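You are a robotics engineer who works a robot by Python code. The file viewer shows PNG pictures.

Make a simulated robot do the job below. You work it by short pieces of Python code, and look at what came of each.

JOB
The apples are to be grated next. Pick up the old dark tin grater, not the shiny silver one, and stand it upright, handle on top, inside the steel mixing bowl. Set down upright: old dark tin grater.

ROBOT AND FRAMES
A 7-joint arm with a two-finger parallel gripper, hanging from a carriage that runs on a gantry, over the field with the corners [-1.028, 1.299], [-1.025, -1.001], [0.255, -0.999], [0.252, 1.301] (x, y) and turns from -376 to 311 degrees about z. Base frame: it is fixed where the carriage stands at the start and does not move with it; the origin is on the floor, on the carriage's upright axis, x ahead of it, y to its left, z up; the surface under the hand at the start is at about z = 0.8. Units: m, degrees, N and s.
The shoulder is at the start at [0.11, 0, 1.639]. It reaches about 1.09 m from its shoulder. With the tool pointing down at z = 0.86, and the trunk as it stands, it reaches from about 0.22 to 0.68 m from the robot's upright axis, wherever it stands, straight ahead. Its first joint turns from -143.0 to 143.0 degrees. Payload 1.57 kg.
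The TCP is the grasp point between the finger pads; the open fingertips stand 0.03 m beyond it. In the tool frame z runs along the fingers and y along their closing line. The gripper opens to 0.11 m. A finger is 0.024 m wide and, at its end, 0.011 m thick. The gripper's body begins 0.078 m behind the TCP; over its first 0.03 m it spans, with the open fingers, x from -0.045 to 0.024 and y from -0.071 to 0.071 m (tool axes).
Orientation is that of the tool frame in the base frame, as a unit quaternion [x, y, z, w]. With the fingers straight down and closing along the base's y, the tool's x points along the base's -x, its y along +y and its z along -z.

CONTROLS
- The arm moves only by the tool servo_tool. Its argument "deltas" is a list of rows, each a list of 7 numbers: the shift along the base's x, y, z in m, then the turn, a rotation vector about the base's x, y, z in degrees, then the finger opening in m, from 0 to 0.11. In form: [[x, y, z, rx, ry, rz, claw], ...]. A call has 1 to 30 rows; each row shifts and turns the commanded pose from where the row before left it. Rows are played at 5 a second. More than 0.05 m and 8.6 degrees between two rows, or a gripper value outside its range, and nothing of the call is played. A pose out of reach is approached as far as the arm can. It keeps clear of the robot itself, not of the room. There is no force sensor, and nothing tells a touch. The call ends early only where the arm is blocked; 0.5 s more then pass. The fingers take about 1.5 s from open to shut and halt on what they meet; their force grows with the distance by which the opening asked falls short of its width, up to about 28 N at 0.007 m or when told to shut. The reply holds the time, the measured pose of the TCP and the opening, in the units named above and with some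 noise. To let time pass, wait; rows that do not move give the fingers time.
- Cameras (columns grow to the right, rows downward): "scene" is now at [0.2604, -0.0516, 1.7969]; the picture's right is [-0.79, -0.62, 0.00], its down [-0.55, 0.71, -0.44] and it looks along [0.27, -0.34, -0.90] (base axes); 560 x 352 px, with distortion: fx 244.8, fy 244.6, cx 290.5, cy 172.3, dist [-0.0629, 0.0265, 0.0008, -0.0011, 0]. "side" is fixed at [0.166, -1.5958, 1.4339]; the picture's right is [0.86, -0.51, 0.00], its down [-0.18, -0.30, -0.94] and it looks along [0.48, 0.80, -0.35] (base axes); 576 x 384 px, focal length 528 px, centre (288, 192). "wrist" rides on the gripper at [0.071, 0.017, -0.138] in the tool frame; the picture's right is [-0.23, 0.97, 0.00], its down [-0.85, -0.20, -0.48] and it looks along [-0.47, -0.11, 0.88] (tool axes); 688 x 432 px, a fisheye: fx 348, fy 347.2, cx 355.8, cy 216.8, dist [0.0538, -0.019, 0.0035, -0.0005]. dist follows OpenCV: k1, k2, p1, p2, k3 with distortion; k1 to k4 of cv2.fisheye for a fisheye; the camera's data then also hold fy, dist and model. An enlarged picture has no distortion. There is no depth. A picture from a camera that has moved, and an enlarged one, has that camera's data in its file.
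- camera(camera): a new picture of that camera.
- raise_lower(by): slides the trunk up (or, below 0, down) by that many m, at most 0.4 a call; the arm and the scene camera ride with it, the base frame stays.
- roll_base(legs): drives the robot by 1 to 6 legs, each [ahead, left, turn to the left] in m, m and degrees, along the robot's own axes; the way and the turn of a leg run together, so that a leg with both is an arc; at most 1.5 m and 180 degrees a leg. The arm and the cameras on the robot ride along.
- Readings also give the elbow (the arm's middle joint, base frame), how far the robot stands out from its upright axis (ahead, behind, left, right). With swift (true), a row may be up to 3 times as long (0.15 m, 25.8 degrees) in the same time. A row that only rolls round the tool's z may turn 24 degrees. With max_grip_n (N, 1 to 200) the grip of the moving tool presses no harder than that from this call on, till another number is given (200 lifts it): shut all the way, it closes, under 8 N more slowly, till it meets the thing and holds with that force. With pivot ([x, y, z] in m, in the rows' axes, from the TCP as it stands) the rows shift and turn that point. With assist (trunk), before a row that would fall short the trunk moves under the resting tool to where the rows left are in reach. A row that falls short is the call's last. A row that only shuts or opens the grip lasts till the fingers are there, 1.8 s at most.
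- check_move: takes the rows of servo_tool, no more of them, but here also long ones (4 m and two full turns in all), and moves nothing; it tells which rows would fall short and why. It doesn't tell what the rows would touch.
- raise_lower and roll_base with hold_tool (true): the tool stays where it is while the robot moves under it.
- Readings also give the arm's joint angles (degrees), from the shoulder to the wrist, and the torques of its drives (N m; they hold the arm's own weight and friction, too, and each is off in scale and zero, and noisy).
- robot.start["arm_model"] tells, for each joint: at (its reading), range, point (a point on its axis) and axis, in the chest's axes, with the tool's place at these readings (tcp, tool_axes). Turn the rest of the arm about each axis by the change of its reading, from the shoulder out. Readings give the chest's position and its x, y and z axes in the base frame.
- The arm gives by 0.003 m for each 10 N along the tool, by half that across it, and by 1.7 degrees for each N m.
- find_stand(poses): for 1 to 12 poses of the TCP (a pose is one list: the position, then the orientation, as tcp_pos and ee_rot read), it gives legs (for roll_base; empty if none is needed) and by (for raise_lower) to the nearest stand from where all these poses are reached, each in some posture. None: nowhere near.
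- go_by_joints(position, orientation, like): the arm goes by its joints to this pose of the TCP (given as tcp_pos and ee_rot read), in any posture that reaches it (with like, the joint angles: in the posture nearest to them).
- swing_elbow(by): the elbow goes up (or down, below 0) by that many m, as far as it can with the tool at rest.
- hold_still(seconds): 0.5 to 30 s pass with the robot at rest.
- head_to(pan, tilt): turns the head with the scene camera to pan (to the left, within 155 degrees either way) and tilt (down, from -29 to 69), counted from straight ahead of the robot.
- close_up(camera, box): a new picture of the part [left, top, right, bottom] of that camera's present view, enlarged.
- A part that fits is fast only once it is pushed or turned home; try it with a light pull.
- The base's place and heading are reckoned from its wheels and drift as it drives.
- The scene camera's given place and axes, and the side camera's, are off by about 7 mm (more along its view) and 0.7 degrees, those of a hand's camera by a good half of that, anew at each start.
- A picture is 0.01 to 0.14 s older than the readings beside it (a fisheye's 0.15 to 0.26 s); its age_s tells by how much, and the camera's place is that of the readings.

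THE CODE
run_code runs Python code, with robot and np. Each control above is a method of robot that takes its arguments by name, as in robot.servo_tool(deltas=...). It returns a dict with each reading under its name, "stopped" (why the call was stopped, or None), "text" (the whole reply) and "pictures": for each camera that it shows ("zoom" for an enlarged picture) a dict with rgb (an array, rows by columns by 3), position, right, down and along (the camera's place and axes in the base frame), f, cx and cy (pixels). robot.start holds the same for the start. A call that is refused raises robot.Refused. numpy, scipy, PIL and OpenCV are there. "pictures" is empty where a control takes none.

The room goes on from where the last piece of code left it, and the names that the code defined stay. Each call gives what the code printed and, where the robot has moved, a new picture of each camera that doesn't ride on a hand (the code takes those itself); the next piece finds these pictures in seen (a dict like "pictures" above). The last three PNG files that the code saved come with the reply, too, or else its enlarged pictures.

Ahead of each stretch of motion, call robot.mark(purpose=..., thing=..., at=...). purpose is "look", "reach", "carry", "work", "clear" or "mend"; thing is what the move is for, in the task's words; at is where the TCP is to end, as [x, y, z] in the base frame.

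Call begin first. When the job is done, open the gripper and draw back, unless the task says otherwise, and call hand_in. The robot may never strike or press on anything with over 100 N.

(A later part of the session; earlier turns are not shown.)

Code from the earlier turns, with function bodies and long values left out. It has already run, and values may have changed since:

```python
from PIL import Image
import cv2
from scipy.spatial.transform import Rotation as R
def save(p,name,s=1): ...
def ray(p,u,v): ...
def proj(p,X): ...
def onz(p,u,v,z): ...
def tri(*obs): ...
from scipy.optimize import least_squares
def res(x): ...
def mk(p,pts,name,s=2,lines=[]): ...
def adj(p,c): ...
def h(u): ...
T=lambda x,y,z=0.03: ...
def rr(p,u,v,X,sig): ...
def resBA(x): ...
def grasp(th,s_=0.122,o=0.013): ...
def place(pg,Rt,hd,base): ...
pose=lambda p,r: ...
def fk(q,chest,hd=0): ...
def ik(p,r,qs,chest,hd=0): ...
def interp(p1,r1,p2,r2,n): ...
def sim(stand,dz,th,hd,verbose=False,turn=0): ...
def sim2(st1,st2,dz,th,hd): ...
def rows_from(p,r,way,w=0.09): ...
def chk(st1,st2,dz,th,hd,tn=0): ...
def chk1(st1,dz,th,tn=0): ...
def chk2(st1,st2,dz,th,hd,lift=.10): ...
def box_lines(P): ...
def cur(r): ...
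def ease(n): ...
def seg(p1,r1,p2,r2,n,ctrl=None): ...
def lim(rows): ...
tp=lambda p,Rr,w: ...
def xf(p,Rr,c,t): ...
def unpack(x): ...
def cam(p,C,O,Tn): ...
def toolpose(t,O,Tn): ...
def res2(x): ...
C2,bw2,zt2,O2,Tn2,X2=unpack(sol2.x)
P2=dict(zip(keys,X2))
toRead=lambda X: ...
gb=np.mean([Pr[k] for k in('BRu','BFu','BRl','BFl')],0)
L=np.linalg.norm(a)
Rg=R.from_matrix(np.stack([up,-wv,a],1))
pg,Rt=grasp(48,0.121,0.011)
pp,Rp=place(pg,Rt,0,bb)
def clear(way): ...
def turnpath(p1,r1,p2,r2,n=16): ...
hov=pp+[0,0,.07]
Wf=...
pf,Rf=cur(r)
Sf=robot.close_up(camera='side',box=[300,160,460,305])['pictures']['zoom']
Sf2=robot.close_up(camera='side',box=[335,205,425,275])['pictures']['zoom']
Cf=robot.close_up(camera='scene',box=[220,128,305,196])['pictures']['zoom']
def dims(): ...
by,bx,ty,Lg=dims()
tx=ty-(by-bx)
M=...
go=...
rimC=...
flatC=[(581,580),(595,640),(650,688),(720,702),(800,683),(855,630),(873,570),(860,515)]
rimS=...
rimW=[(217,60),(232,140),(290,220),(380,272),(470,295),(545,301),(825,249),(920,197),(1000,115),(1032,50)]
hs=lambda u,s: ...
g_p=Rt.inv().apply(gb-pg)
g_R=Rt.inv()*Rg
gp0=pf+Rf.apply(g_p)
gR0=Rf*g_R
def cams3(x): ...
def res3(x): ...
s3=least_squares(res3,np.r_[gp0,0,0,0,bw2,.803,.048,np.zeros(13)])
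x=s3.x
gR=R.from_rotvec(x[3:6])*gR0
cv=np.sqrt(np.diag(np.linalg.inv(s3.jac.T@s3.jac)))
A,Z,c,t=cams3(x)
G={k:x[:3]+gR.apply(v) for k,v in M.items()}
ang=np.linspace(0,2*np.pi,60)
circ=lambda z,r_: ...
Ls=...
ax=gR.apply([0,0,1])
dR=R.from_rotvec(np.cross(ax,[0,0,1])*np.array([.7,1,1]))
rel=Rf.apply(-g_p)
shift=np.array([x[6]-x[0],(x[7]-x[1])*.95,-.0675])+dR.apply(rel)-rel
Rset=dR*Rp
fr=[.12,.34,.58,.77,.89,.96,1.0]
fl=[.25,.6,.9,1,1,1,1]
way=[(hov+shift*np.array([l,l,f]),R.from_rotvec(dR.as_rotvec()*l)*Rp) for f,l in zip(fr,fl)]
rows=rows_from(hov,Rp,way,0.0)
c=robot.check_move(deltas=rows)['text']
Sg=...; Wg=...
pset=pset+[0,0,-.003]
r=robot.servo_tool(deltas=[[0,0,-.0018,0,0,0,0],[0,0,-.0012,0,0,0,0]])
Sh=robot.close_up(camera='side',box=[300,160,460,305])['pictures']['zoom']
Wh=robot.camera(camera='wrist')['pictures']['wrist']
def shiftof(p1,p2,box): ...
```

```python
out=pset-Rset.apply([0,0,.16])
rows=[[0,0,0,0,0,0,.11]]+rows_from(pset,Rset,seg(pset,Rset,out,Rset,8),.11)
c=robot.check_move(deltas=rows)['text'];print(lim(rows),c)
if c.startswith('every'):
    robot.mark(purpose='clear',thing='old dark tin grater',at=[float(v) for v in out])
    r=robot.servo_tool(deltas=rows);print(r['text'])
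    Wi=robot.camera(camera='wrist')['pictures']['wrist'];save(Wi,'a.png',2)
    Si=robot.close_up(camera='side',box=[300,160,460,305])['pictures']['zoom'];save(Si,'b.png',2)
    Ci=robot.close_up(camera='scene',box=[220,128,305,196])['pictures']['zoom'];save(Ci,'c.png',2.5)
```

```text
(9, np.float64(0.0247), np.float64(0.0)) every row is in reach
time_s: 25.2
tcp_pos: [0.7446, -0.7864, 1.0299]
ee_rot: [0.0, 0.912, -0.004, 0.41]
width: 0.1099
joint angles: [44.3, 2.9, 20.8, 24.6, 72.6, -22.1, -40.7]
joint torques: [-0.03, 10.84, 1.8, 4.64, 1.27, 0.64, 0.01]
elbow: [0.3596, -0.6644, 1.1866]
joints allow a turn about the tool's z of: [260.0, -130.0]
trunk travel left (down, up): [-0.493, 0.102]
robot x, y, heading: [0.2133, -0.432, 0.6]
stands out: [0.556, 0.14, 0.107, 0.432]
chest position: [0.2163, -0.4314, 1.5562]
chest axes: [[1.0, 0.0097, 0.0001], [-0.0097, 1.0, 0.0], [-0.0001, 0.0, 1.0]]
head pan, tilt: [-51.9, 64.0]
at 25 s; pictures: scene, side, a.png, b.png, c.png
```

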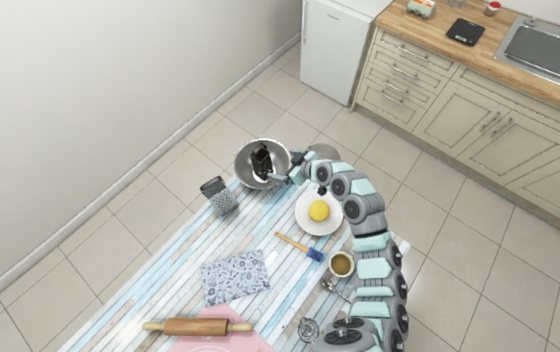

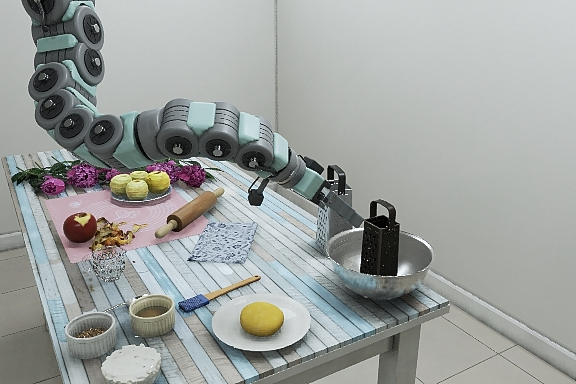

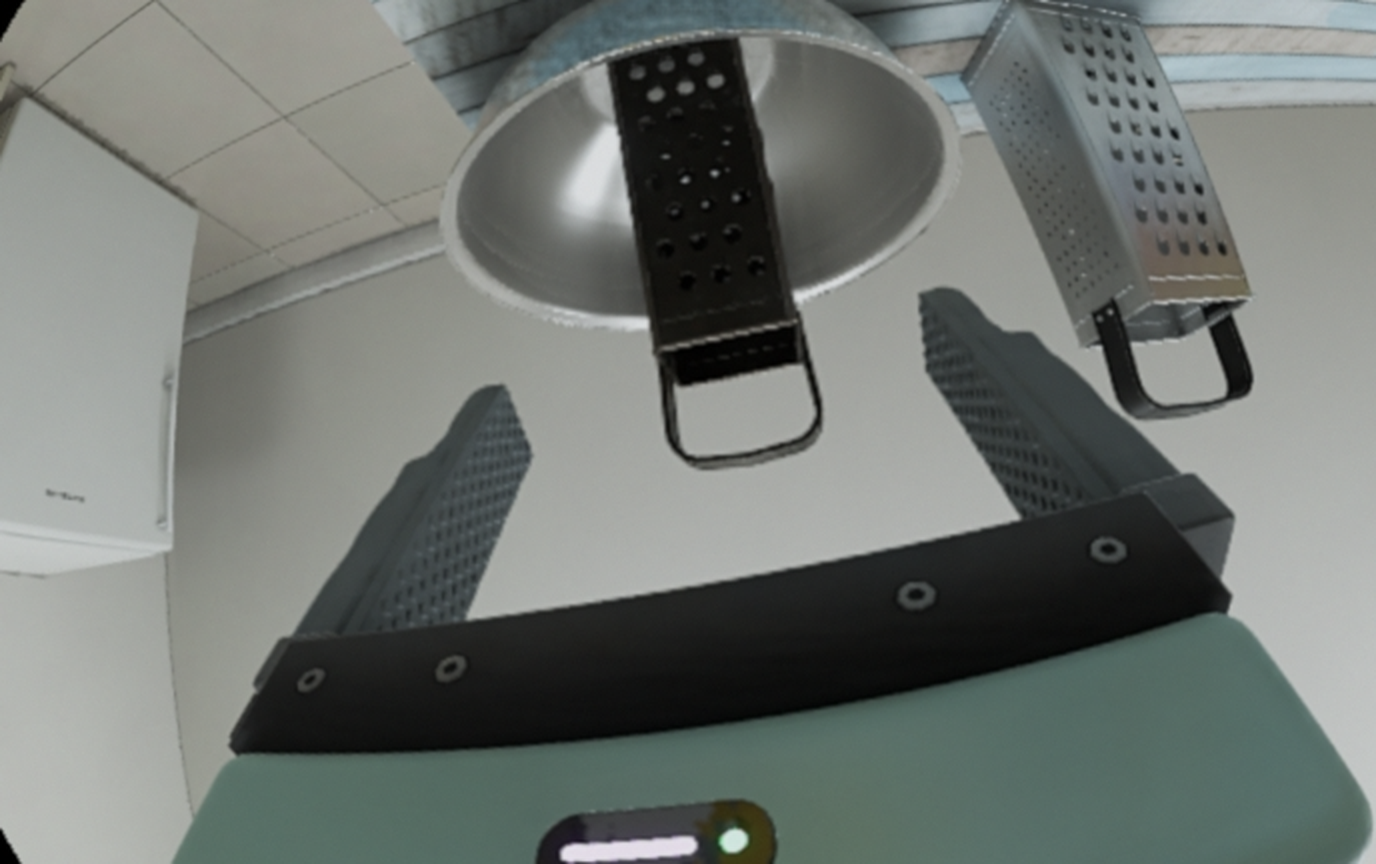

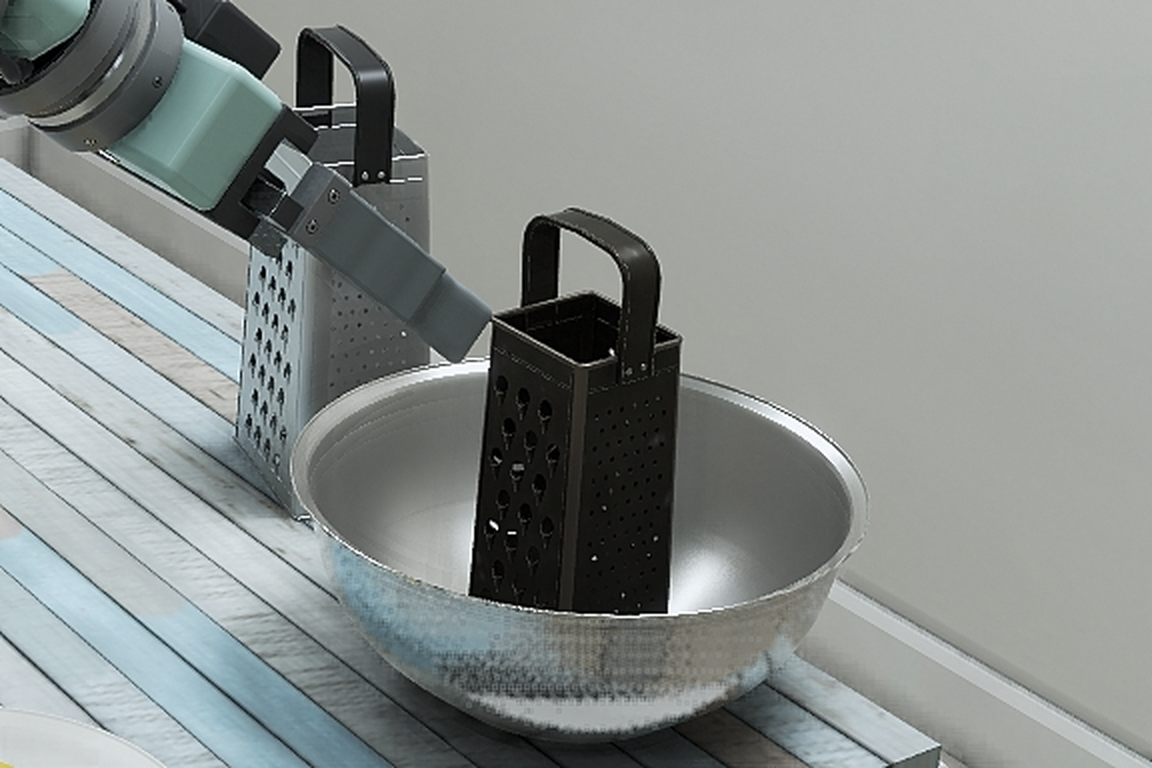

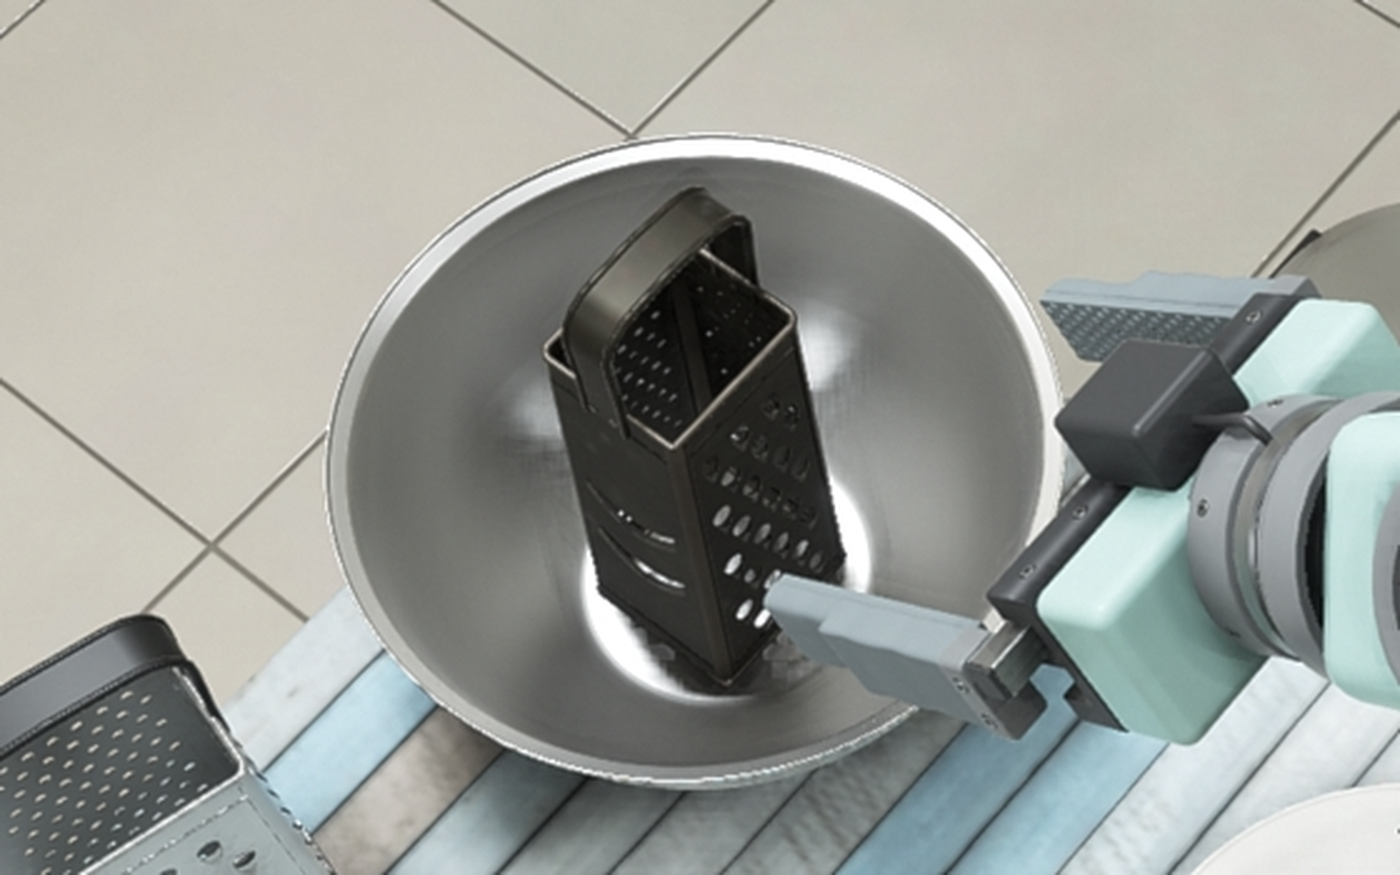

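```python
cS=adj(Si,C2[1]);cC=xf(adj(Ci,C2[0]+np.r_[0,0,0,x[22:25]]),Z,c3:=np.array([.215,-.43,0]),t)
go2=[(cS,2,'TRu',493,318),(cS,2,'TFu',583,366),(cS,2,'TFl',682,337),(cS,2,'TRl',591,291),(cC,2.5,'TRl',543,349),(cC,2.5,'TRu',675,449),(cC,2.5,'TFu',797,318),(cC,2.5,'BRl',598,590),(cC,2.5,'BRu',727,686),(cC,2.5,'BFu',846,557)]
def r4(y):
    g=R.from_rotvec(y[3:])*gR0;o_=[]
    for p,s_,k,u,v in go2:
        o,d=ray(p,hs(u,s_),hs(v,s_));o_+=list(np.cross(d,y[:3]+g.apply(M[k])-o)*1000)
    return o_
s4=least_squares(r4,[.875,-.782,.803,0,0,0]);axf=(R.from_rotvec(s4.x[3:])*gR0).apply([0,0,1])
print('base',s4.x[:3],'bowl',x[6:8],'lean deg',np.degrees(np.arccos(axf[2])),'rms mm',np.sqrt(np.mean(s4.fun**2)))
now=robot.camera(camera='side')['pictures']['side']['rgb'];first=robot.start['pictures']['side']['rgb']
df=np.abs(cv2.GaussianBlur(now,(3,3),0).astype(int)-cv2.GaussianBlur(first,(3,3),0)).max(2)
Image.fromarray(np.clip(df*4,0,255).astype(np.uint8)).resize((1152,768)).save('a.png')
```

```text
base [ 0.8749 -0.7802  0.8028] bowl [ 0.8754 -0.7824] lean deg 0.7388843299755901 rms mm 0.4430852222063896
at 25 s; pictures: a.png
```

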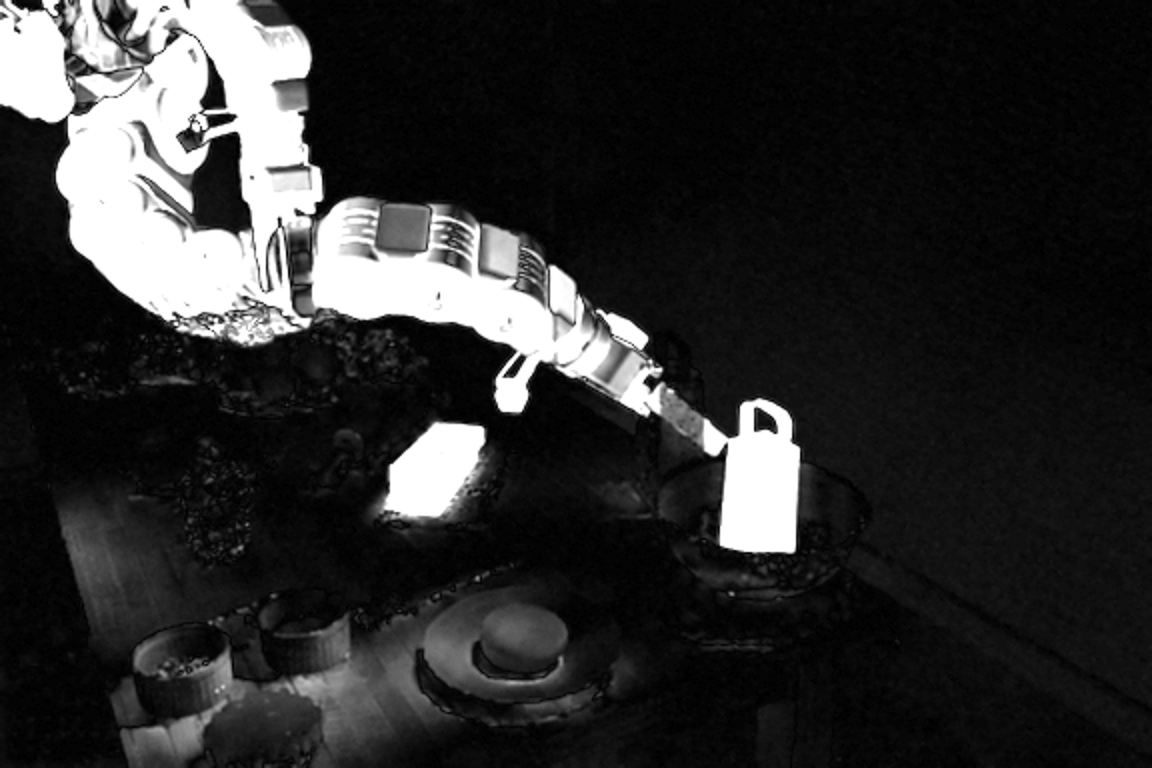

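Request:
hand_in()

```text
Handed in.
```

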